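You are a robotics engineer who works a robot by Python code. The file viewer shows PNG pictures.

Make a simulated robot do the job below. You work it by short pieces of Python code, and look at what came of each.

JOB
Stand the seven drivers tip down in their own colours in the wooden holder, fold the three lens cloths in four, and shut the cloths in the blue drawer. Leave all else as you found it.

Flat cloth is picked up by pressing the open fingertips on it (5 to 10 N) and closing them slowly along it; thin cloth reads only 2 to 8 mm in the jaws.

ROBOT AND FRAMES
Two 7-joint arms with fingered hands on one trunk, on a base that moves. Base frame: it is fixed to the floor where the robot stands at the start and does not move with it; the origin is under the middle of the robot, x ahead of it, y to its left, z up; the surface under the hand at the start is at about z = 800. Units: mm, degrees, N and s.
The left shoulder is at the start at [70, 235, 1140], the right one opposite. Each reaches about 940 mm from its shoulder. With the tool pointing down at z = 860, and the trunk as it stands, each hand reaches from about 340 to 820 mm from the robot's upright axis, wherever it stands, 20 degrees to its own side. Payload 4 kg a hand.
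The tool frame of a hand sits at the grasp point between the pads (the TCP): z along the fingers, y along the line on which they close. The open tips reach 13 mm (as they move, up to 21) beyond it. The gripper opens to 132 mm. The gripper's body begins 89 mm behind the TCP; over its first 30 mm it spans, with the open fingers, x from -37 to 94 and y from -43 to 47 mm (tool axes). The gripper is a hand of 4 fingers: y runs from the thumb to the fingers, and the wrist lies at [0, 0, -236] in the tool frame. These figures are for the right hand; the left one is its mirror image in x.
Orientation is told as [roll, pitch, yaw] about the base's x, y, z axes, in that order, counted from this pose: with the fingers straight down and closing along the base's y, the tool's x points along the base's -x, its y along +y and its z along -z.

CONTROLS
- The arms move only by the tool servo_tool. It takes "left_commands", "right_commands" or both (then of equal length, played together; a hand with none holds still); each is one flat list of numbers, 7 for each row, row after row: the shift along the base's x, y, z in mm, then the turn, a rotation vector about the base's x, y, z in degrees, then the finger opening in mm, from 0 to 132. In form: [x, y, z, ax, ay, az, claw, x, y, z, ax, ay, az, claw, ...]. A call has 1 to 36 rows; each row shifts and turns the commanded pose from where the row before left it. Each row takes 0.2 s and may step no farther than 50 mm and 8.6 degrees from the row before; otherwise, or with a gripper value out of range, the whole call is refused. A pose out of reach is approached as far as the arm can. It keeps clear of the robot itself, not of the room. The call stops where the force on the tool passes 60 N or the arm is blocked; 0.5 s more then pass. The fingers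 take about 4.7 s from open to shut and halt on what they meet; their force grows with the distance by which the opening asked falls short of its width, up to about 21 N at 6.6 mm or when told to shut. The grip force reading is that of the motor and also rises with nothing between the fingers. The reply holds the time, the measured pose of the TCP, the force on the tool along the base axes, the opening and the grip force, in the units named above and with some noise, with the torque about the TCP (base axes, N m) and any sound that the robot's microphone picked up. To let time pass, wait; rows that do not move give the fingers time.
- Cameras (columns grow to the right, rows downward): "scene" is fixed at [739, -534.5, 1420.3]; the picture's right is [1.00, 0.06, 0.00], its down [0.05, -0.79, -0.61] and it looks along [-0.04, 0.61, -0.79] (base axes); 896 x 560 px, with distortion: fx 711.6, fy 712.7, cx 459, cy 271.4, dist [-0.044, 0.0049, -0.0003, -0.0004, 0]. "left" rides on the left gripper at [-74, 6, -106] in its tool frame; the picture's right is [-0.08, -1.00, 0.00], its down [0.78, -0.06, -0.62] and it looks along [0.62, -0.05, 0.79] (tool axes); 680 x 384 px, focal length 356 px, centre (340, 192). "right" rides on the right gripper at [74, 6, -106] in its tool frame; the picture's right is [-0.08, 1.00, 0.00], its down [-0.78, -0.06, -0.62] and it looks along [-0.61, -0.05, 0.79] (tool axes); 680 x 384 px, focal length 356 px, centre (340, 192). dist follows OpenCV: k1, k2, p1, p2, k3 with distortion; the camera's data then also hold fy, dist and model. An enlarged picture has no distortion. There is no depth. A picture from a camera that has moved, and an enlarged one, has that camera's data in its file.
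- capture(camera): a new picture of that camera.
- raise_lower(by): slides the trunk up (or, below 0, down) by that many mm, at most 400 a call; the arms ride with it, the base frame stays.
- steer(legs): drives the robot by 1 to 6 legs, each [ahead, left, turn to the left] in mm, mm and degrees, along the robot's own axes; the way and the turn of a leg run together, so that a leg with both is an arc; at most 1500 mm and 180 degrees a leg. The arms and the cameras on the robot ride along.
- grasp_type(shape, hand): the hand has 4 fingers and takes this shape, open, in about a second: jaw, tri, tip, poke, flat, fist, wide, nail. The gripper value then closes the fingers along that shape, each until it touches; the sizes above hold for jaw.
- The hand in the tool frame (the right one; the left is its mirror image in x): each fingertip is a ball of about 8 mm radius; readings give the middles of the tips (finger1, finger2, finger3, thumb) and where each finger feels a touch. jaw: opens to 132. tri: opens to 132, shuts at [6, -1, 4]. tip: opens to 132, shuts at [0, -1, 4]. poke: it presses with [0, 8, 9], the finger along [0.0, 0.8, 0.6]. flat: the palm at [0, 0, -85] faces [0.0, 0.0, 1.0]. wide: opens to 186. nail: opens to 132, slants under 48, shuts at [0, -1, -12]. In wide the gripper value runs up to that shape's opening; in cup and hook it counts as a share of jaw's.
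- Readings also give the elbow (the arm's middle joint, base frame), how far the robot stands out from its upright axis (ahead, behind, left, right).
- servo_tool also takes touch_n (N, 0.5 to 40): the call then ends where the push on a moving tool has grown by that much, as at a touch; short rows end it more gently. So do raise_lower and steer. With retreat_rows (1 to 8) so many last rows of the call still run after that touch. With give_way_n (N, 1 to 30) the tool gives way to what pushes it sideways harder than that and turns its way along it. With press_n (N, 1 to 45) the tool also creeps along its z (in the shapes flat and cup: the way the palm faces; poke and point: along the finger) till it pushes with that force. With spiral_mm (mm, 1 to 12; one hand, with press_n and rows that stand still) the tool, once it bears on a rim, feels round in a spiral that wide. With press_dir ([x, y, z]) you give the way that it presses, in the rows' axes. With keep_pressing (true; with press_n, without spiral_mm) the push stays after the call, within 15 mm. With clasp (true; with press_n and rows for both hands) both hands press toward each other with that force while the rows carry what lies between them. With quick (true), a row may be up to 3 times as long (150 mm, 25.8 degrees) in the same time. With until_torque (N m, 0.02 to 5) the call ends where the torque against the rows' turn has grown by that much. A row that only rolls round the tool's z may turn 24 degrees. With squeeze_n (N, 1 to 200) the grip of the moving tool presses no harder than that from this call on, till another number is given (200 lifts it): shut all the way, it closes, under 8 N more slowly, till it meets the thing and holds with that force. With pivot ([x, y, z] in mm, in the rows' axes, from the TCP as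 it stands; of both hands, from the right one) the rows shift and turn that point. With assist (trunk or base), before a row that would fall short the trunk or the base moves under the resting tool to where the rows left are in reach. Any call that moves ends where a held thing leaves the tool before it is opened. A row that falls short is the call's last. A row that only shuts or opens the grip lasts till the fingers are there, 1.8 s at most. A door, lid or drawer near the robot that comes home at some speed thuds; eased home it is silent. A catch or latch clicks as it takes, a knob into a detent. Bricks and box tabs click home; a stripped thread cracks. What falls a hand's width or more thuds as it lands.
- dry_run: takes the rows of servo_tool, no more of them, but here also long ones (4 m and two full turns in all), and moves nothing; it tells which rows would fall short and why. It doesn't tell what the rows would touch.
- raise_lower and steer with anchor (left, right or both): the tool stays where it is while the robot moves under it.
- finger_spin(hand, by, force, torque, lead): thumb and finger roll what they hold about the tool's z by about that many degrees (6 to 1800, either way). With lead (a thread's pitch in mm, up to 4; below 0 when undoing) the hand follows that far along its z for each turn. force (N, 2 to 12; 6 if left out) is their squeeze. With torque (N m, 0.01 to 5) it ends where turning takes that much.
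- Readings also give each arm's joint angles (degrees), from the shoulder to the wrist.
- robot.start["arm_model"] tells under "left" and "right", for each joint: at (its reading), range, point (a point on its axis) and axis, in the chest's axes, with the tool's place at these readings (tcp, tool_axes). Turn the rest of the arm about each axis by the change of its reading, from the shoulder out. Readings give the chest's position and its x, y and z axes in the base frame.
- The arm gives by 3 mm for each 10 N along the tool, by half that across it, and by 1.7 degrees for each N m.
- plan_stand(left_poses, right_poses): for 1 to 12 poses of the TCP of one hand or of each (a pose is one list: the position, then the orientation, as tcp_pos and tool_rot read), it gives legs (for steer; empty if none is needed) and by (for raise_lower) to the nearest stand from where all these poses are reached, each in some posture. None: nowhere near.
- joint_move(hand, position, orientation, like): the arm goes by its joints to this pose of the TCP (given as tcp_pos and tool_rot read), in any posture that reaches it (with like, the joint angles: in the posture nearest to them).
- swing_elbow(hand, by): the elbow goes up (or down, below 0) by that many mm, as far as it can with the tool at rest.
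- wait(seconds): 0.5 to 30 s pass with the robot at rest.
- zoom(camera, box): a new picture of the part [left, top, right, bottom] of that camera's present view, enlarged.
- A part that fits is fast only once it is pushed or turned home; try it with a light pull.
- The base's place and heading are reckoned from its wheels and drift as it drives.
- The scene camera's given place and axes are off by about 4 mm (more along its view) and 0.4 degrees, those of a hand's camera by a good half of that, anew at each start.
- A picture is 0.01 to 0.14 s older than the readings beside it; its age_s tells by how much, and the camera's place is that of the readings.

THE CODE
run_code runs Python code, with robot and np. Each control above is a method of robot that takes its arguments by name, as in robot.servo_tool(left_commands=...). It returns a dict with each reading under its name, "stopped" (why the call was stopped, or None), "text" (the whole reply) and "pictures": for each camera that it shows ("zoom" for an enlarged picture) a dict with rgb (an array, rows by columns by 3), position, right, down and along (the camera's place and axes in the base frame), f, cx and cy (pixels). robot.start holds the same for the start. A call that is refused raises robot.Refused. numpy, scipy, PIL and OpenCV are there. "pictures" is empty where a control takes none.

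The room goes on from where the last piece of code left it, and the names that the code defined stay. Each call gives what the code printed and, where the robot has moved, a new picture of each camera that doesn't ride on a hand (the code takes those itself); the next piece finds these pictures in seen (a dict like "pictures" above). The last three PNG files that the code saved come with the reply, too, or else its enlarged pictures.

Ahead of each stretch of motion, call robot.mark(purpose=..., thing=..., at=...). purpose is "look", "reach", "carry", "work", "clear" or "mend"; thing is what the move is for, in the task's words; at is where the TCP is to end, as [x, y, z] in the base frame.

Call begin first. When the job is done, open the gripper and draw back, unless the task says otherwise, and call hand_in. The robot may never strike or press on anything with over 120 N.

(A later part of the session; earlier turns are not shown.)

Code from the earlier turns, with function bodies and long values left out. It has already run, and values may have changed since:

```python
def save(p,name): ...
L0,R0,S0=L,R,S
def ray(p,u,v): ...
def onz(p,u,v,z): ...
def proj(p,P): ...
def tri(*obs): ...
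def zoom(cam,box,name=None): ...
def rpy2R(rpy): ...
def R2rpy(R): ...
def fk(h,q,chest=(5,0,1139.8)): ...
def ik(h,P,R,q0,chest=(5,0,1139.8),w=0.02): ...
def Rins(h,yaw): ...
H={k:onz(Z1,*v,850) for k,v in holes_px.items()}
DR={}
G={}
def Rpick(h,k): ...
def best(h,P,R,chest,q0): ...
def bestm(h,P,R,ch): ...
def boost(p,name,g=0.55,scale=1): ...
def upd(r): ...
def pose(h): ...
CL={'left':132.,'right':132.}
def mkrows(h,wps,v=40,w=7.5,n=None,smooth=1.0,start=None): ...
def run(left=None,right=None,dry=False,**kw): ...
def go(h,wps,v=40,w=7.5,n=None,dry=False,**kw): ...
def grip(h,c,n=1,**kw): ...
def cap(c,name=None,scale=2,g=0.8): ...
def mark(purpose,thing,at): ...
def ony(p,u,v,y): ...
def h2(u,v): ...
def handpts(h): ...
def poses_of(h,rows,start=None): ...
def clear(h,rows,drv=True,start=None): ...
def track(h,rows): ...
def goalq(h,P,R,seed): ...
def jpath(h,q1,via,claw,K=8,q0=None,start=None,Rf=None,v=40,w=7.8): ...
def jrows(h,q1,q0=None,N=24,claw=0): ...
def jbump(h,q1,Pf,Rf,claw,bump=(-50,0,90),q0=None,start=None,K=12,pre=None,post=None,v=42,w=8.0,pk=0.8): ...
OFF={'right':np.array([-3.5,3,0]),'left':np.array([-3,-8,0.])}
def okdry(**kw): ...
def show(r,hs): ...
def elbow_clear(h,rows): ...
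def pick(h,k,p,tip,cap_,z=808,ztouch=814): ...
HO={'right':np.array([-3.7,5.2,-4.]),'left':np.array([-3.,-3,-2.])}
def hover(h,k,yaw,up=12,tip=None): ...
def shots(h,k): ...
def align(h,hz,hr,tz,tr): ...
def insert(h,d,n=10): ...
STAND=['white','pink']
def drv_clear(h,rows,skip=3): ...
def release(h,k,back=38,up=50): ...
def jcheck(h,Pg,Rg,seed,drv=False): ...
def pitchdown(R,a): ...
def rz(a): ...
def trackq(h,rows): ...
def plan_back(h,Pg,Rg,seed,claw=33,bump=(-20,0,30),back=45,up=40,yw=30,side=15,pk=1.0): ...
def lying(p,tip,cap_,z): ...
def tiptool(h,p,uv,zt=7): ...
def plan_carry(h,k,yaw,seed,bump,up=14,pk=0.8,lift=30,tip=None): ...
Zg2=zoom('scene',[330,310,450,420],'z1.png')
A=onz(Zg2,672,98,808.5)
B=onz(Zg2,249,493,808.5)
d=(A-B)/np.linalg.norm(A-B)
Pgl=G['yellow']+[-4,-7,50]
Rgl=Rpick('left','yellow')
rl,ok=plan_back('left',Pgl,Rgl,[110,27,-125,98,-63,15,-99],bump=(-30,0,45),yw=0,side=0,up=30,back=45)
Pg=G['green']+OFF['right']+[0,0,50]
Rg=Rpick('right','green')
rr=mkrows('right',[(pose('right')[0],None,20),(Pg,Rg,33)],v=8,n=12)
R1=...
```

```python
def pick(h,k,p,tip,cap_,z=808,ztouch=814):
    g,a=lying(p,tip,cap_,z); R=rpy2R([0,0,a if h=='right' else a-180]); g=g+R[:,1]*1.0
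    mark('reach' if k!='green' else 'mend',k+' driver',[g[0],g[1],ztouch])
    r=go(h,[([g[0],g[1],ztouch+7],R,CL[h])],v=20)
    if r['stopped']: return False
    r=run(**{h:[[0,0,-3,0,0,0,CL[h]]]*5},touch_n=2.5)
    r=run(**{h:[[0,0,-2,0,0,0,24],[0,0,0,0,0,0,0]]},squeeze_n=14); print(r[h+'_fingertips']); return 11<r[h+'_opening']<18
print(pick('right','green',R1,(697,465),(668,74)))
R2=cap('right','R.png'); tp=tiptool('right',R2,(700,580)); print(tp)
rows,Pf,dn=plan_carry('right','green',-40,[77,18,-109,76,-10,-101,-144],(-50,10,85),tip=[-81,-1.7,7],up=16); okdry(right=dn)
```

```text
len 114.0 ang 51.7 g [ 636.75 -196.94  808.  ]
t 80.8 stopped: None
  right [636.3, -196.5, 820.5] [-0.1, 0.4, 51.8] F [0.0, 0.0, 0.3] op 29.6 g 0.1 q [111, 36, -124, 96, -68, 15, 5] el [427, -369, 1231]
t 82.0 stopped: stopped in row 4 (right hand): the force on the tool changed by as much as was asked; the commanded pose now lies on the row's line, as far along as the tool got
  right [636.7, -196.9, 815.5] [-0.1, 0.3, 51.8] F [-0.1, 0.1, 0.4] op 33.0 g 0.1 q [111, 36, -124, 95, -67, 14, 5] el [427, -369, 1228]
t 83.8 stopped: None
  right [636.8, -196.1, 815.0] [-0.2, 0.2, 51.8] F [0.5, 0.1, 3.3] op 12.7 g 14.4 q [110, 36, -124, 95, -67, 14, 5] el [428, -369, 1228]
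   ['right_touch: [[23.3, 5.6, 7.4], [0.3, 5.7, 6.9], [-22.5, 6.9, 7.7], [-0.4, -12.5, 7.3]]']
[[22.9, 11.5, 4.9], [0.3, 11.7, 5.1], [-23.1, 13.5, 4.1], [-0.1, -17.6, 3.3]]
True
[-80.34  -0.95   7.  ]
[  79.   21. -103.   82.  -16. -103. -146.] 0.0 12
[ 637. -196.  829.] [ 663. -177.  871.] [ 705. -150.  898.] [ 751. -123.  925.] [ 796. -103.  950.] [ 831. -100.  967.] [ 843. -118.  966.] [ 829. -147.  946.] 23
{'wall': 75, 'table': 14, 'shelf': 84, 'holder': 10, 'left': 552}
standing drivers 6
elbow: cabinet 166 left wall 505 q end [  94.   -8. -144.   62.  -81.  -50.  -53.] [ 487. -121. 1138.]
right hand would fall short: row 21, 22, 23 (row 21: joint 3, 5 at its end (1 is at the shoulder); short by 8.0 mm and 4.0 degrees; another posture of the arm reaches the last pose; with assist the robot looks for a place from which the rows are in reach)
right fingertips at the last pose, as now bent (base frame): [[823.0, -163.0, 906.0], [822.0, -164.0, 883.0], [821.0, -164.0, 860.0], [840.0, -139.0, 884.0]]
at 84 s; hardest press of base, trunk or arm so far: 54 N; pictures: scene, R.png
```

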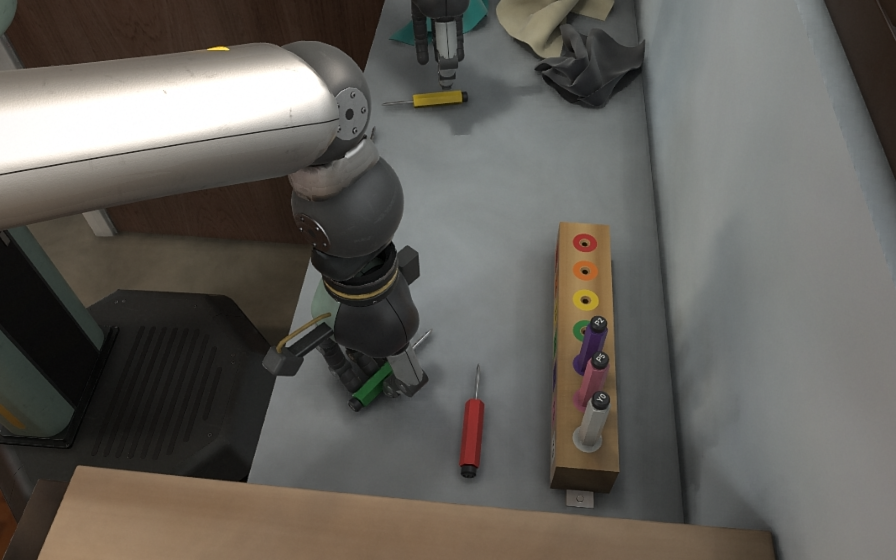

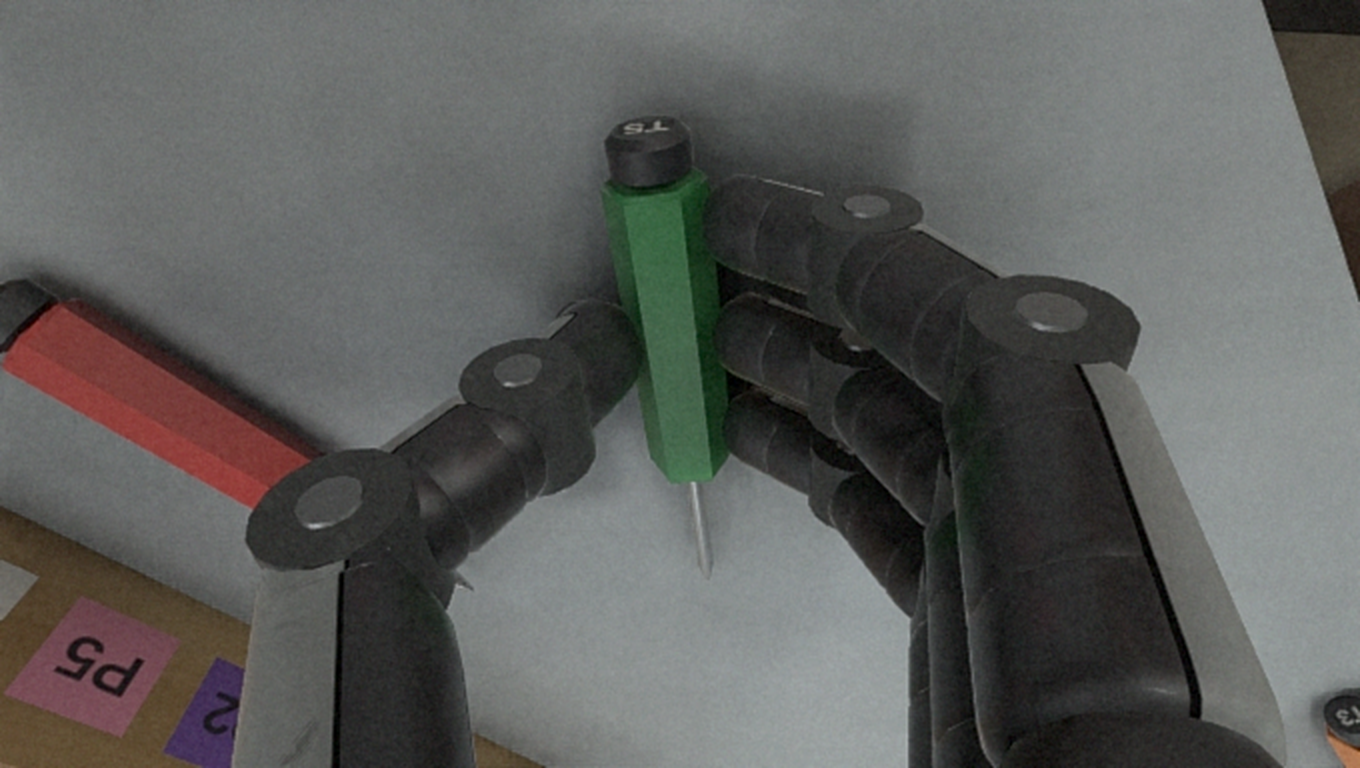

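```python
import io,contextlib
def quiet(f,*a,**k):
    b=io.StringIO()
    with contextlib.redirect_stdout(b): r=f(*a,**k)
    return r,b.getvalue()
def find_carry(h,k,seeds,tip,yaws=(-40,),bumps=((-50,10,85),(-60,-10,95),(-30,20,85),(-30,-20,85),(-20,0,95),(-40,40,85)),up=16):
    for yaw in yaws:
      for seed in seeds:
        for b in bumps:
          for pk in (0.8,0.65):
            (rows,Pf,dn),txt=quiet(plan_carry,h,k,yaw,seed,b,tip=tip,up=up,pk=pk)
            ok,t2=quiet(okdry,**{h:dn})
            if ok: print(yaw,seed,b,pk); print(txt); return rows,Pf
    print('none'); return None,None
rows,Pf=find_carry('right','green',[[77,18,-109,76,-10,-101,-144]],[-80.5,-1,7])
```

```text
-40 [77, 18, -109, 76, -10, -101, -144] (-30, -20, 85) 0.8
[  79.   21. -103.   82.  -16. -103. -146.] 0.0 12
[ 637. -196.  829.] [ 671. -189.  871.] [ 721. -173.  898.] [ 771. -152.  925.] [ 816. -132.  950.] [ 846. -123.  967.] [ 851. -131.  966.] [ 831. -147.  946.] 23
{'wall': 64, 'table': 14, 'shelf': 81, 'holder': 10, 'left': 551}
standing drivers 6
elbow: cabinet 166 left wall 506 q end [  93.   -8. -144.   62.  -81.  -50.  -54.] [ 486. -120. 1136.]
at 84 s; hardest press of base, trunk or arm so far: 54 N; pictures: scene
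```

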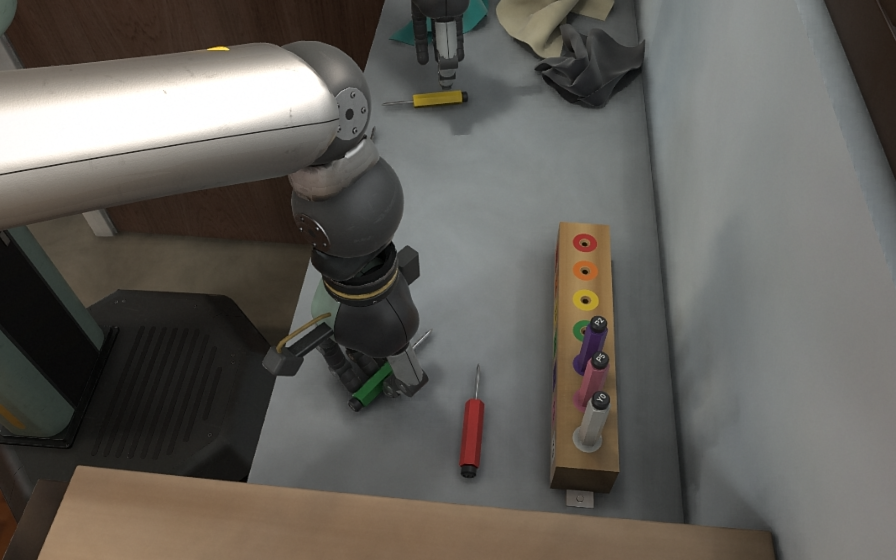

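```python
mark('carry','green driver',Pf); r=run(right=rows,squeeze_n=8); Z,Zr=shots('right','green')
```

```text
t 89.8 stopped: None
  right [826.9, -149.5, 940.6] [-5.2, 89.9, 134.8] F [-0.2, 0.1, -0.4] op 11.7 g 7.8 q [70, 15, -79, 72, -74, -111, -104] el [469, -245, 1027]
   ['right_touch: [[22.9, 5.1, 7.3], [0.1, 6.0, 7.1], [-23.6, 6.5, 6.4], [0.0, -12.0, 6.3]]']
at 90 s; hardest press of base, trunk or arm so far: 54 N; pictures: scene, z1.png, z2.png
```

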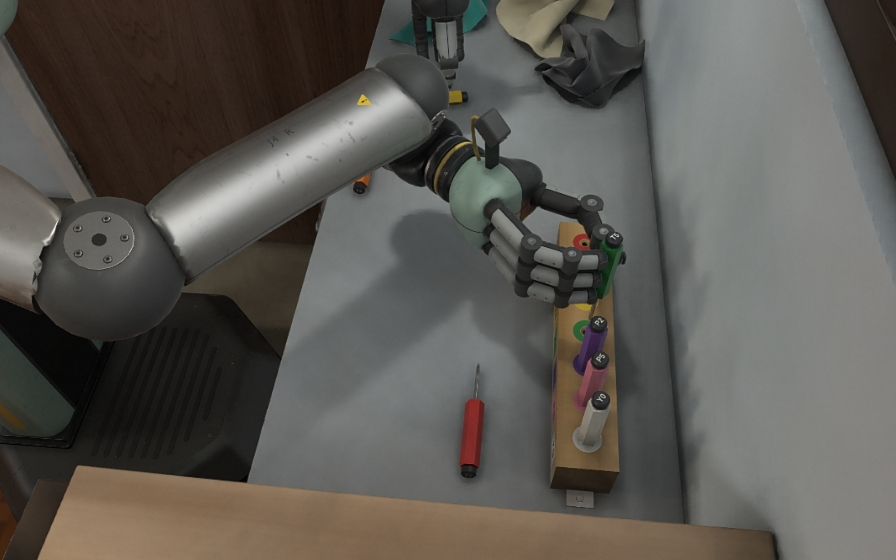

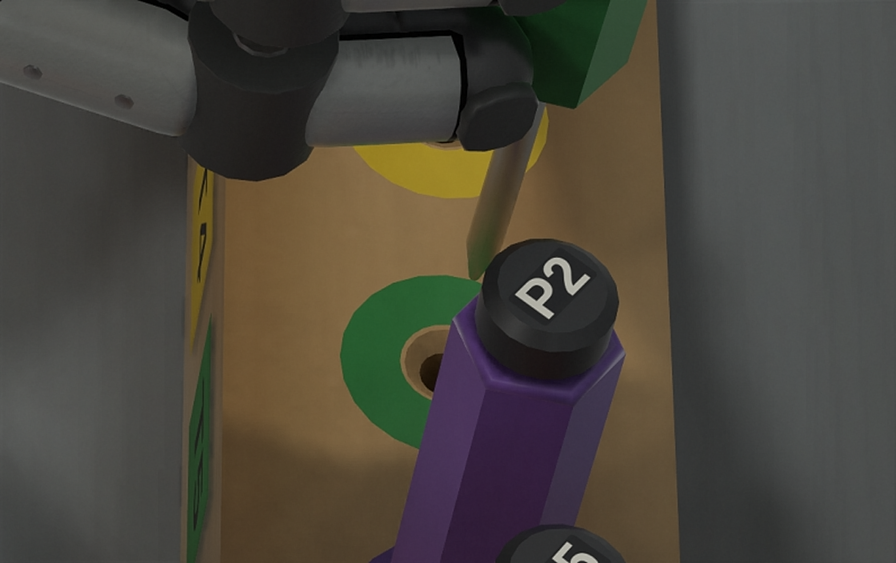

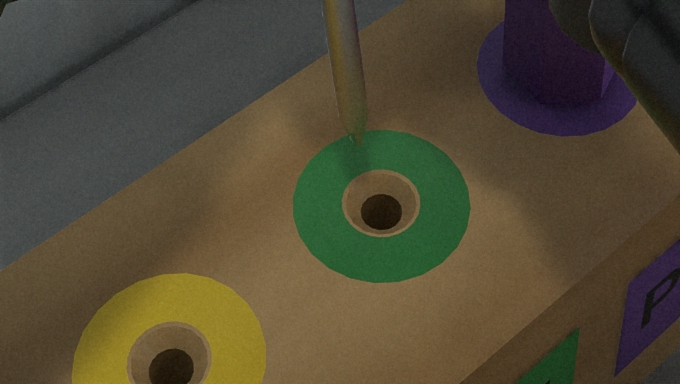

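```python
d=align('right',(444,364),(381,203),(474,280),(358,146))
r=insert('right',d,12); R5=cap('right','R.png')
```

```text
d [ -1.44  -2.41 -14.24] [2.08, 2.08] [2.31, 2.31]
t 93.1 stopped: stopped in row 14 (right hand): the force on the tool changed by as much as was asked; the commanded pose now lies on the row's line, as far along as the tool got
  right [825.4, -152.5, 884.0] [-15.1, 89.9, 125.0] F [-0.3, -0.7, -0.3] op 11.2 g 7.8 q [71, 14, -92, 69, -63, -105, -103] el [471, -239, 1029]
   ['right_touch: [[23.1, 6.3, 8.7], [0.3, 5.8, 7.2], [-22.8, 7.5, 6.9], [0.0, -10.8, 6.3]]']
at 93 s; hardest press of base, trunk or arm so far: 54 N; pictures: scene, R.png
```

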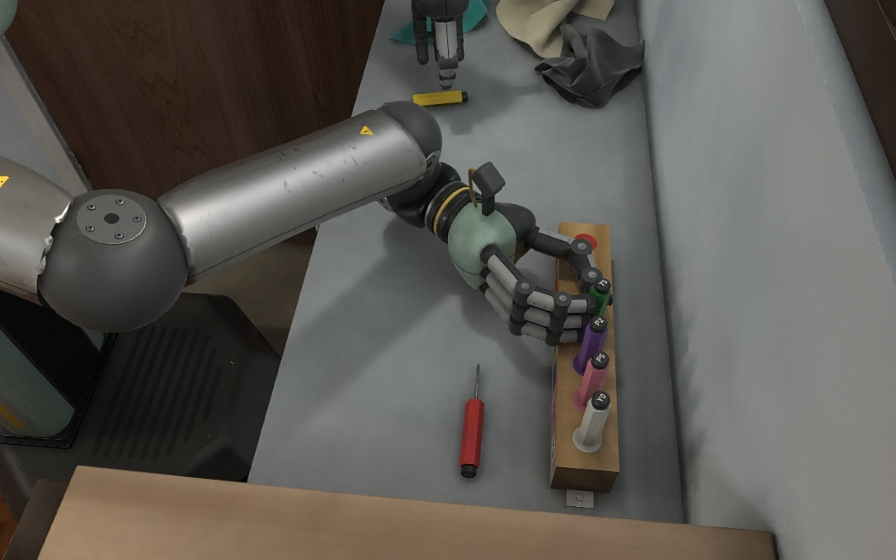

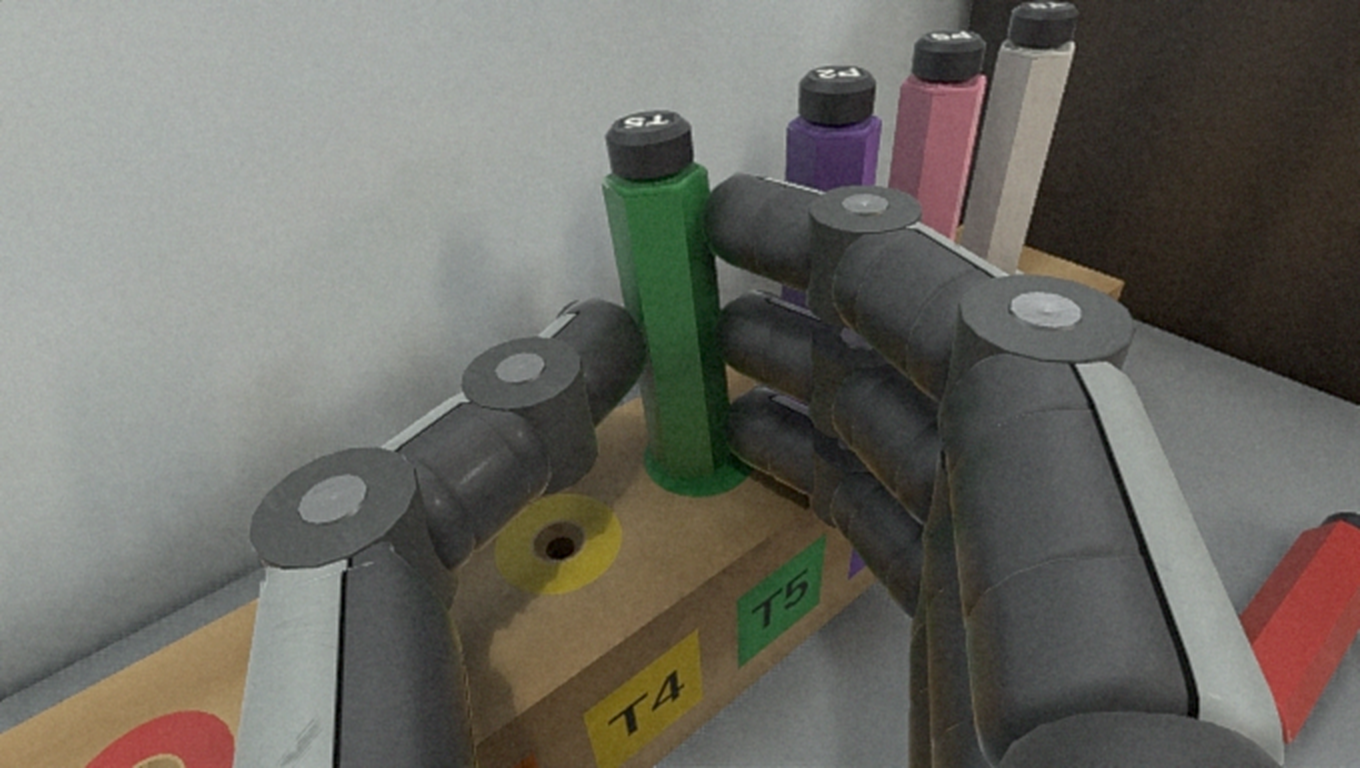

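```python
STAND.append('green')
Pw=np.array([615,-170,885.]); Rg=Rpick('right','orange')
rows,ok=plan_back('right',Pw,Rg,[115,35,-124,100,-65,18,-30],bump=(-25,0,30),yw=32,side=10)
if ok:
    mark('clear','green driver',Pw); grip('right',27,1); r=run(right=rows)
    if not r['stopped']:
        L1=cap('left','L.png')
```

```text
q0 [ 103.   14. -137.  101.  -61.  -85.  -75.]
[ 122.   33. -128.  102.  -66.   22.  -24.] 0.0 18
[ 816. -144.  888.] [ 797. -121.  914.] [ 784. -146.  914.] [ 759. -183.  899.] [ 720. -200.  885.] [ 677. -198.  876.] [ 633. -180.  879.] 21
{'wall': 98, 'table': 15, 'shelf': 88, 'holder': 24, 'left': 555}
standing drivers 15
elbow: cabinet 49 left wall 570 q end [ 110.   38. -109.   99.  -81.   15.  -29.] [ 421. -377. 1232.]
every row is in reach
right fingertips at the last pose, as now bent (base frame): [[603.0, -193.0, 879.0], [603.0, -170.0, 879.0], [602.0, -147.0, 880.0], [633.0, -171.0, 881.0]]
t 95.0 stopped: None
  right [825.4, -153.3, 883.8] [-45.1, 89.9, 95.0] F [0.2, -0.3, -0.2] op 26.0 g 0.0 q [71, 14, -92, 69, -63, -105, -103] el [471, -240, 1029]
   ['left_mean force: [-0.01, 0.06, 0.07]', 'right_mean force: [-0.01, -0.38, -0.19]']
t 100.2 stopped: None
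  right [614.5, -171.2, 884.7] [0.2, -0.2, 88.6] F [-0.2, -0.2, 0.1] op 31.5 g 0.0 q [119, 36, -122, 102, -72, 20, -26] el [412, -368, 1269]
at 100 s; hardest press of base, trunk or arm so far: 54 N; pictures: scene, L.png
```

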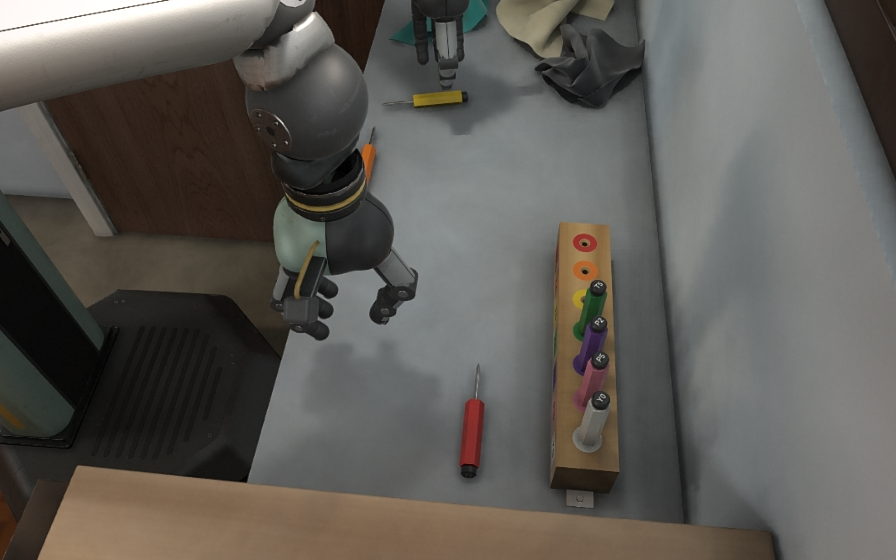

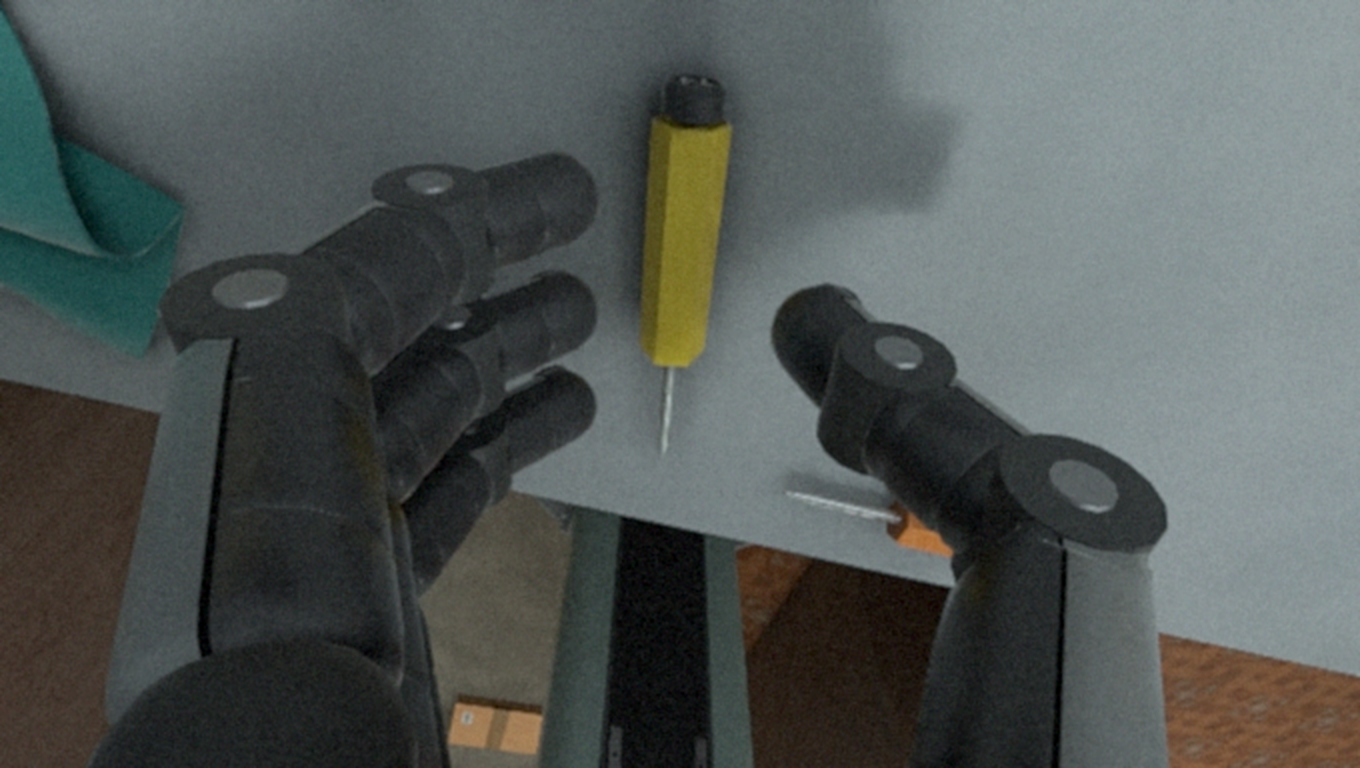

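```python
def pick(h,k,p,tip,cap_,z=808,ztouch=814):
    g,a=lying(p,tip,cap_,z); R=rpy2R([0,0,a if h=='right' else a-180]); g=g+R[:,1]*1.0
    mark('reach',k+' driver',[g[0],g[1],ztouch])
    r=go(h,[([g[0],g[1],ztouch+7],R,CL[h])],v=20)
    if r['stopped']: return False
    r=run(**{h:[[0,0,-3,0,0,0,CL[h]]]*5},touch_n=2.5)
    r=run(**{h:[[0,0,-0.8,0,0,0,24],[0,0,0,0,0,0,0],[0,0,0,0,0,0,0]]},squeeze_n=8); return 10<r[h+'_opening']<18
if pick('left','yellow',L1,(663,458),(694,82),z=807,ztouch=813):
    rows,Pf=find_carry('left','yellow',[[88,-1,-140,73,40,-39,-165]],[80,0,7],bumps=((-45,0,85),(-30,0,85),(-20,0,75)))
    if rows is not None:
        mark('carry','yellow driver',Pf); r=run(left=rows); Z,Zr=shots('left','yellow')
```

```text
len 110.5 ang -167.9 g [663.14 220.48 807.  ]
t 101.4 stopped: None
  left [663.3, 221.8, 820.8] [0.0, 0.1, 11.9] F [-0.4, 0.0, -0.1] op 32.5 g 0.0 q [110, 24, -125, 88, -64, 20, -105] el [458, 403, 1238]
t 102.7 stopped: stopped in row 4 (left hand): the force on the tool changed by as much as was asked; the commanded pose now lies on the row's line, as far along as the tool got
  left [662.7, 221.6, 813.4] [0.0, 0.2, 11.9] F [0.0, 0.3, 0.3] op 32.8 g 0.1 q [110, 24, -125, 88, -64, 19, -105] el [459, 403, 1233]
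t 104.3 stopped: None
  left [662.8, 221.0, 812.6] [-0.1, 0.1, 11.9] F [-0.2, 0.3, 0.4] op 20.0 g 8.1 q [110, 24, -125, 88, -64, 19, -105] el [460, 402, 1233]
   ['left_mean force: [-0.1, 0.44, 0.62]', 'left_touch: [[-23.1, 10.7, 6.0], [0.0, 10.1, 6.4], [23.2, 10.5, 6.2], [-0.3, -6.8, 5.3]]', 'right_mean force: [-0.02, 0.13, 0.27]']
at 104 s; hardest press of base, trunk or arm so far: 54 N; pictures: scene
```

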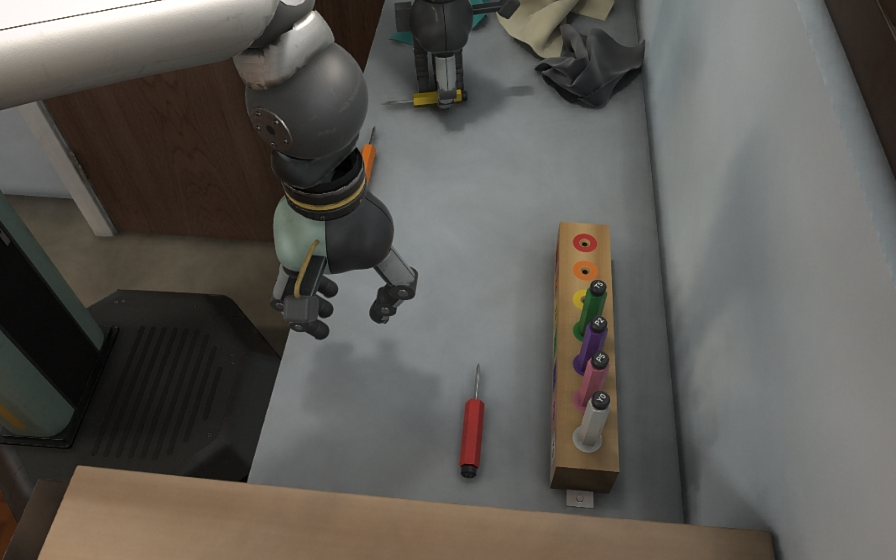

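```python
L2=cap('left','L.png')
rows,Pf=find_carry('left','yellow',[[88,-1,-140,73,40,-39,-165]],[80,1,6],bumps=((-45,0,85),(-30,0,85),(-20,0,75)))
if rows is not None:
    mark('carry','yellow driver',Pf); r=run(left=rows); Z,Zr=shots('left','yellow')
```

```text
-40 [88, -1, -140, 73, 40, -39, -165] (-45, 0, 85) 0.8
[  93.    2. -136.   73.   33.  -34. -161.] 0.1 11
[663. 221. 826.] [687. 167. 871.] [728.  87. 894.] [769.   3. 912.] [804. -72. 928.] [ 824. -118.  941.] 17
{'wall': 85, 'table': 11, 'shelf': 203, 'holder': 4, 'left': 322}
standing drivers 16
elbow: cabinet 413 left wall 138 q end [  82.    2. -132.   65.   37.  -29. -169.] [ 486.  275. 1074.]

t 106.7 stopped: stopped in row 10 (left hand): the held thing left the tool; the commanded pose is now the measured one
  left [755.9, 31.0, 906.3] [-12.7, -39.7, -18.9] F [-0.5, -0.1, -0.2] op 1.3 g 0.1 q [110, 22, -119, 96, -34, -8, -129] el [461, 392, 1243]
at 107 s; hardest press of base, trunk or arm so far: 54 N; pictures: scene, L.png, z1.png, z2.png
```

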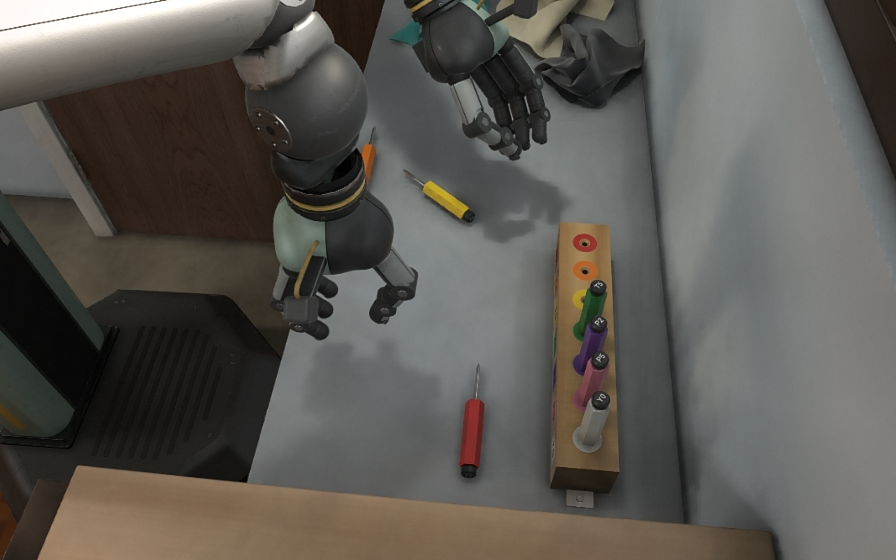

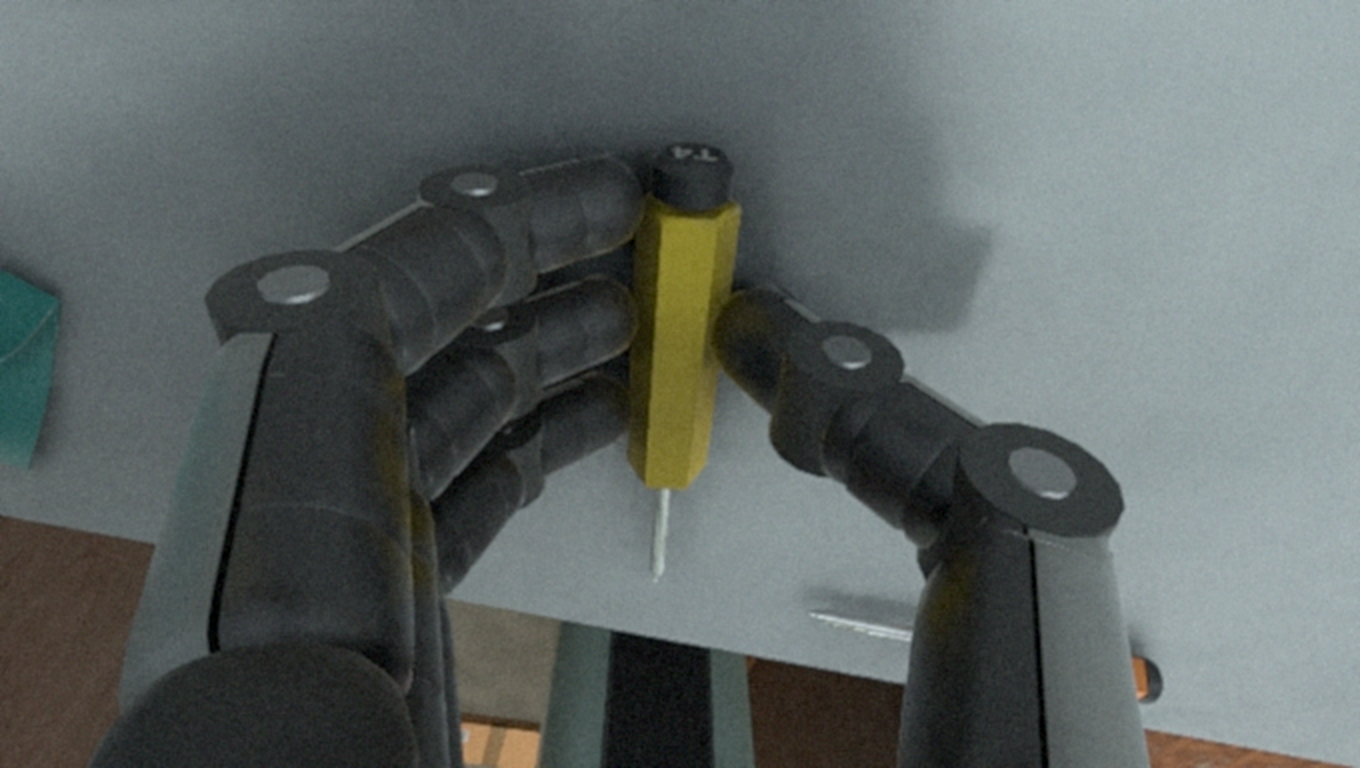

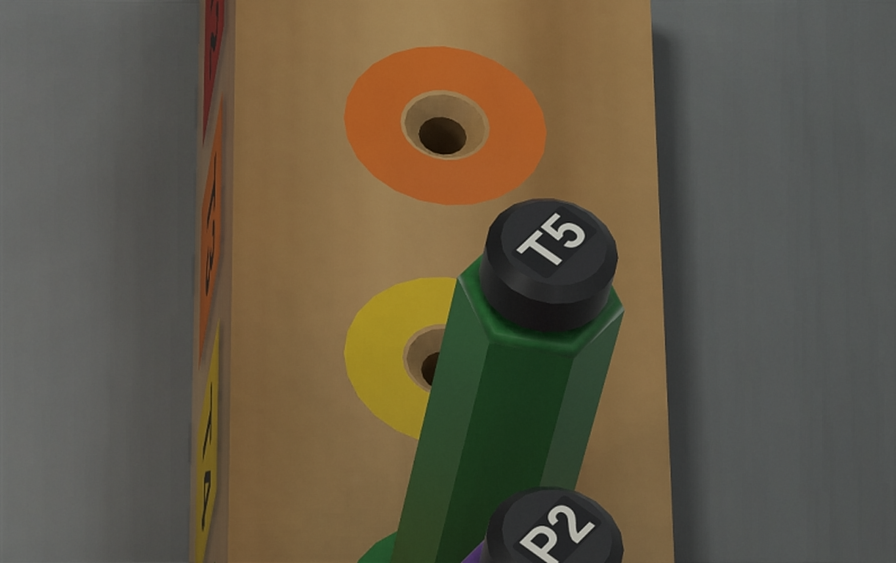

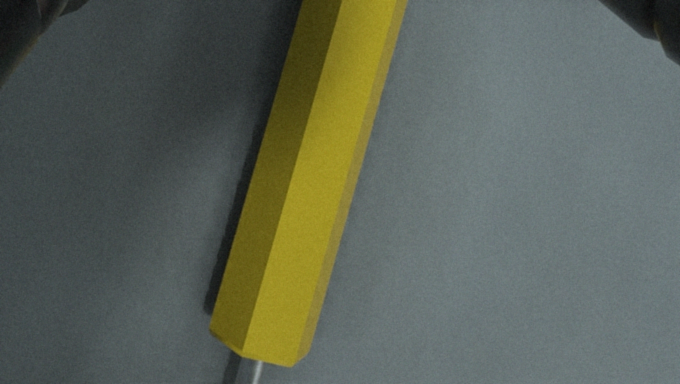

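```python
Zy=zoom('scene',[385,150,495,240],'z1.png')
A=onz(S0,404,170,808.5);B=onz(S0,471,218,808.5); d=(A-B)/np.linalg.norm(A-B); DR['yellow']=(A,d); G['yellow']=(A+B)/2-22*d; print(A,B,np.linalg.norm(A-B),np.degrees(np.arctan2(d[1],d[0])))
Pg=G['yellow']+[-5,-4,50]; Rg=Rpick('left','yellow')
rows=mkrows('left',[(Pg,Rg,33)],v=20,w=6.5,n=8); clear('left',rows,False)
if okdry(left=rows) and elbow_clear('left',rows)>20:
    mark('mend','yellow driver',Pg); r=run(left=rows,squeeze_n=16); L1=cap('left','L.png')
```

```text
[632.33  88.9  808.5 ] [718.15  15.56 808.5 ] 112.89444749678398 139.4863775158789
{'wall': 147, 'table': 44, 'shelf': 324, 'holder': 78, 'left': 428}
every row is in reach
left fingertips at the last pose, as now bent (base frame): [[710.0, 26.0, 854.0], [693.0, 41.0, 854.0], [676.0, 56.0, 854.0], [681.0, 27.0, 855.0]]
elbow: cabinet 369 left wall 159 q end [ 113.   -7. -131.   66.  -58.   38. -145.] [ 467.  222. 1255.]
t 109.0 stopped: None
  left [687.1, 33.2, 858.2] [-0.1, -0.1, -40.6] F [-0.4, 0.0, -0.1] op 29.4 g 0.1 q [113, -6, -129, 67, -59, 36, -145] el [468, 227, 1257]
at 109 s; hardest press of base, trunk or arm so far: 54 N; pictures: scene, z1.png, L.png
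```

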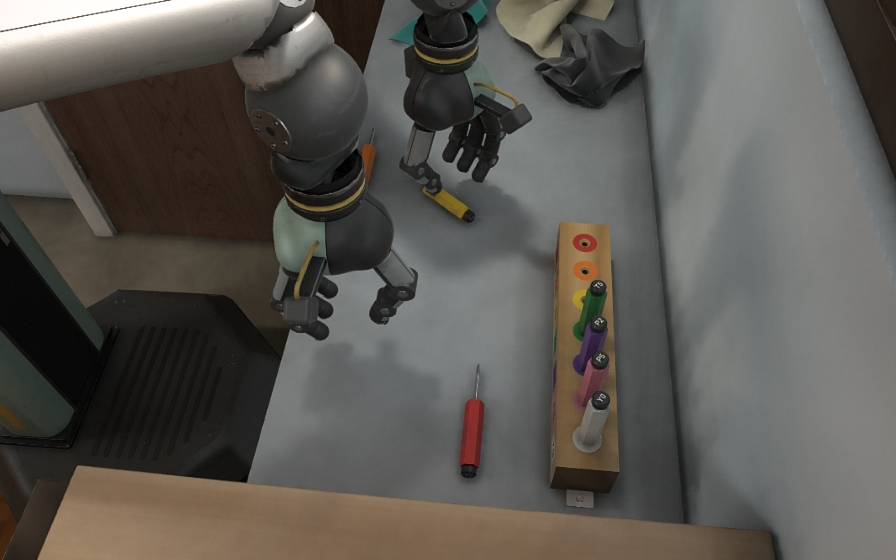

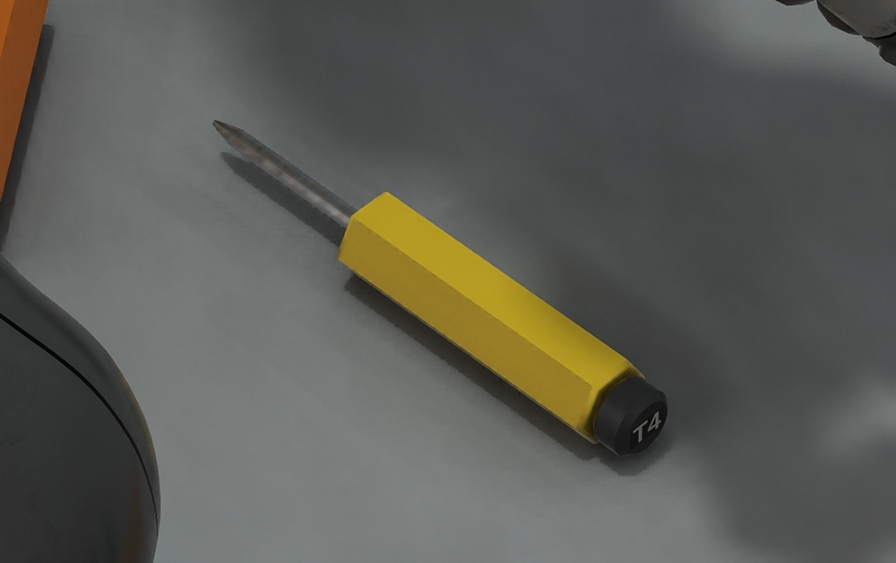

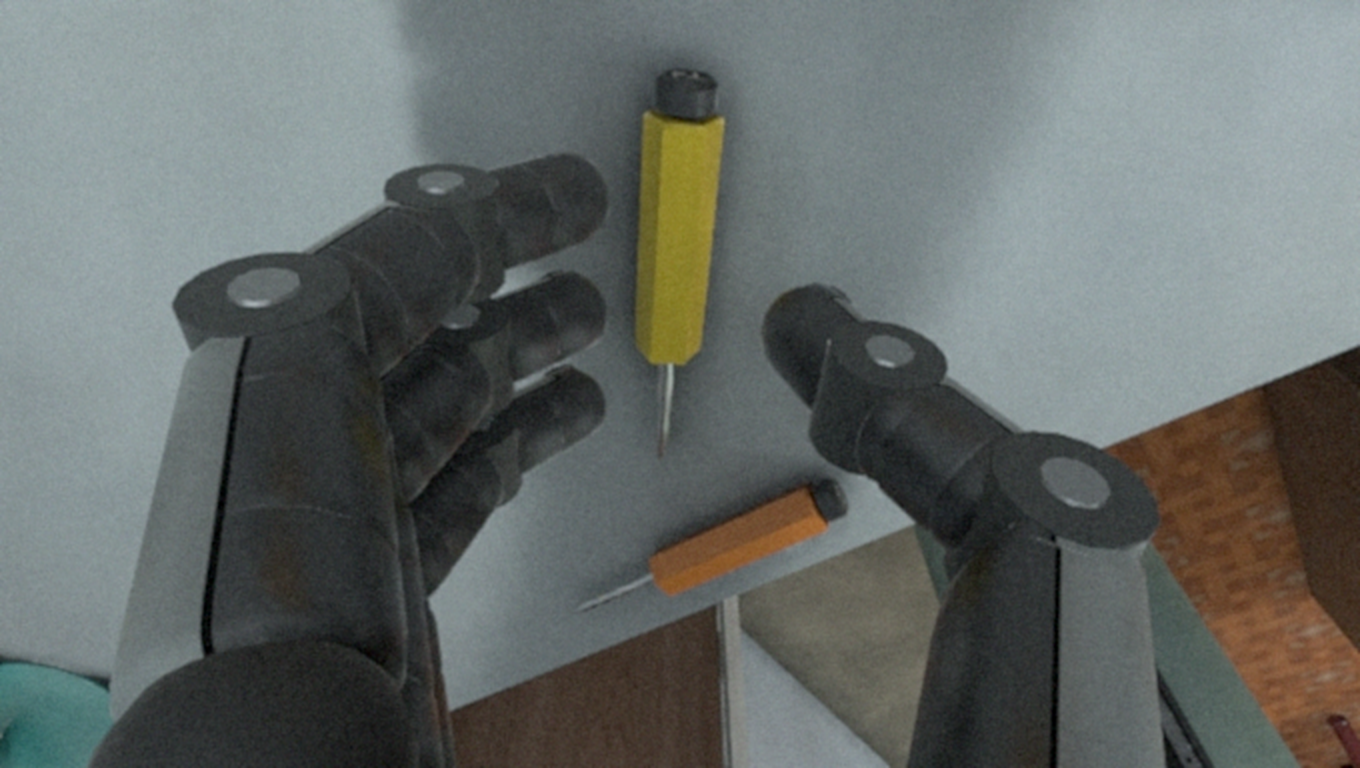

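```python
def pick(h,k,p,tip,cap_,z=808,ztouch=814,along=0,purpose='reach'):
    g,a=lying(p,tip,cap_,z); R=rpy2R([0,0,a if h=='right' else a-180]); g=g+R[:,1]*1.0+along*np.array([np.cos(np.radians(a)),np.sin(np.radians(a)),0])
    mark(purpose,k+' driver',[g[0],g[1],ztouch])
    r=go(h,[([g[0],g[1],ztouch+7],R,CL[h])],v=20)
    if r['stopped']: return False
    r=run(**{h:[[0,0,-3,0,0,0,CL[h]]]*5},touch_n=2.5)
    r=run(**{h:[[0,0,-1.5,0,0,0,24],[0,0,0,0,0,0,0]]},squeeze_n=15); print(r[h+'_fingertips']); return 10<r[h+'_opening']<18
okp=pick('left','yellow',L1,(660,458),(687,77),z=807,ztouch=813,along=3.5,purpose='mend'); print(okp)
L2=cap('left','L.png')
rows,Pf=find_carry('left','yellow',[[88,-1,-140,73,40,-39,-165]],[78,0,7],bumps=((-25,0,70),(-30,0,85),(-20,0,75)))
```

```text
len 110.5 ang 139.9 g [687.81  34.68 807.  ]
t 110.8 stopped: None
  left [685.8, 37.7, 821.3] [0.3, 0.3, -40.1] F [0.2, 0.2, -0.1] op 32.2 g 0.1 q [110, -6, -130, 67, -57, 33, -144] el [475, 227, 1236]
t 112.2 stopped: stopped in row 5 (left hand): the force on the tool changed by as much as was asked; the commanded pose now lies on the row's line, as far along as the tool got
  left [685.8, 38.0, 813.5] [0.2, 0.3, -40.1] F [0.2, 0.5, 0.5] op 33.0 g 0.1 q [109, -6, -131, 67, -57, 33, -144] el [476, 226, 1231]
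t 113.2 stopped: stopped in row 2 (left hand): the held thing left the tool; the commanded pose is now the measured one
  left [686.0, 38.1, 812.2] [0.3, 0.3, -40.1] F [0.5, 0.9, 1.8] op 21.1 g 14.4 q [109, -6, -131, 67, -57, 33, -144] el [476, 226, 1230]
   ['left_touch: [[-23.0, 10.0, 6.6], [0.4, 10.2, 5.6], [23.4, 10.7, 6.5], [-0.1, -7.6, 3.8]]']
[[-22.7, 15.7, 4.0], [0.6, 16.2, 4.5], [22.1, 16.1, 3.7], [0.0, -12.9, 1.1]]
False
-40 [88, -1, -140, 73, 40, -39, -165] (-25, 0, 70) 0.8
[  93.    3. -137.   73.   34.  -34. -162.] 0.1 10
[686.  38. 827.] [717. -12. 866.] [755. -83. 888.] [ 788. -133.  913.] [ 816. -134.  935.] 15
{'wall': 85, 'table': 12, 'shelf': 193, 'holder': 0, 'left': 507}
standing drivers 8
elbow: cabinet 360 left wall 240 q end [  82.    2. -133.   65.   37.  -29. -169.] [ 486.  275. 1073.]
at 113 s; hardest press of base, trunk or arm so far: 54 N; pictures: scene, L.png
```

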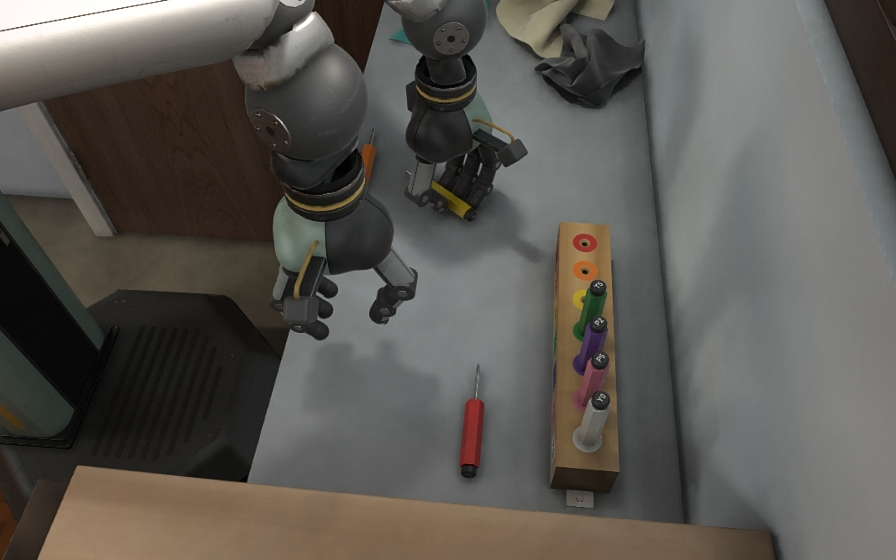

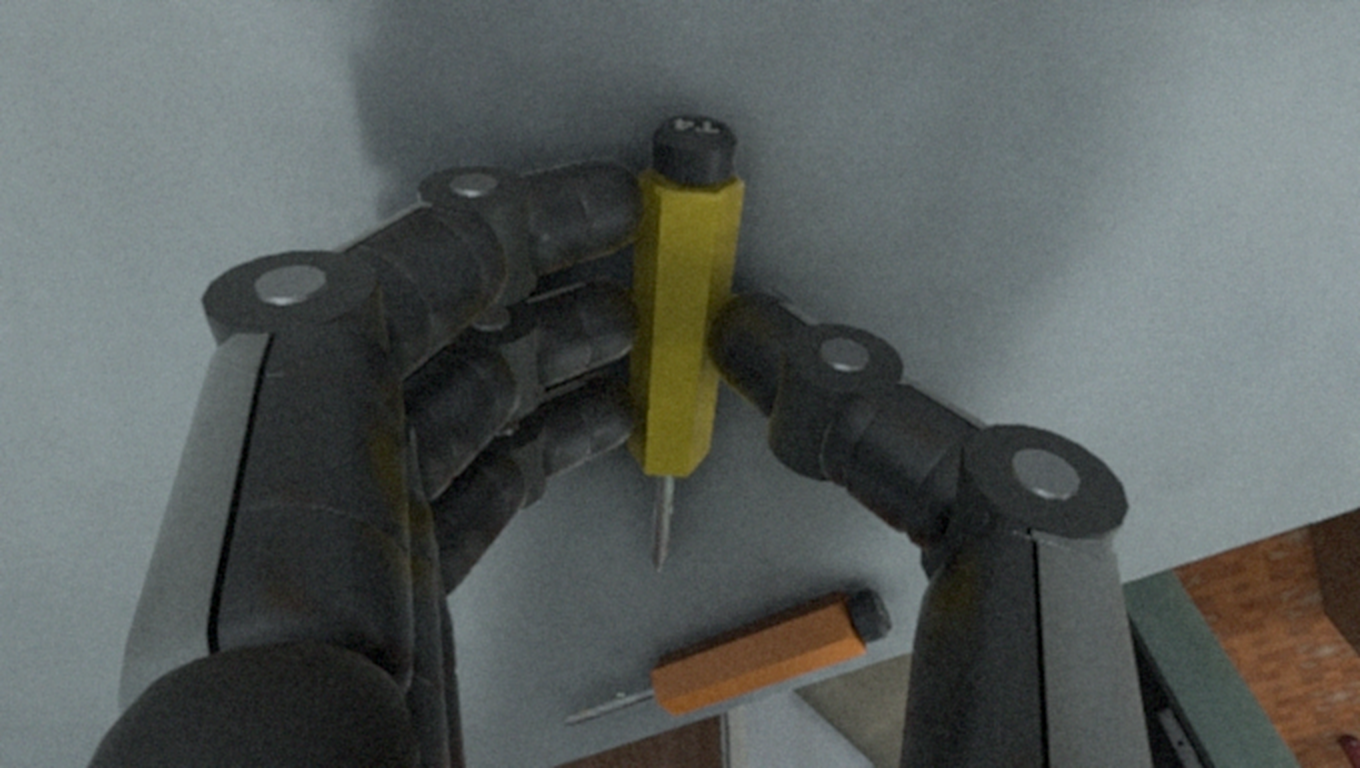

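```python
mark('mend','yellow driver',pose('left')[0]+[0,0,1])
r=run(left=[[0,0,0.8,0,0,0,29],[0,0,0,0,0,0,29]],squeeze_n=16); print(r['left_fingertips'])
r=grip('left',0,2,squeeze_n=16); print(r['left_fingertips'])
L2=cap('left','L.png')
```

```text
t 114.9 stopped: None
  left [686.1, 38.3, 813.2] [0.3, 0.3, -40.1] F [-0.2, 0.4, 0.5] op 28.1 g 0.1 q [109, -6, -131, 67, -57, 33, -144] el [476, 226, 1231]
   ['left_touch: [-, [0.8, 22.0, 15.0], -, -]']
[[-22.7, 22.1, 4.8], [-0.1, 22.6, 5.2], [22.8, 22.2, 5.4], [-0.3, -22.9, 3.1]]
t 116.4 stopped: None
  left [685.9, 38.0, 813.2] [0.2, 0.3, -40.1] F [-0.1, -0.1, 0.9] op 14.0 g 15.6 q [109, -6, -131, 67, -57, 33, -144] el [476, 226, 1231]
   ['left_mean force: [0.01, 0.32, 1.09]', 'left_touch: [[-22.5, 6.7, 7.3], [-0.2, 6.7, 6.5], [22.9, 8.4, 6.7], [0.1, -10.1, 5.5]]', 'right_mean force: [0.05, 0.02, 0.2]']
[[-23.0, 12.9, 5.2], [-0.3, 13.1, 5.7], [22.3, 13.1, 5.3], [0.0, -15.5, 2.5]]
at 116 s; hardest press of base, trunk or arm so far: 54 N; pictures: scene, L.png
```

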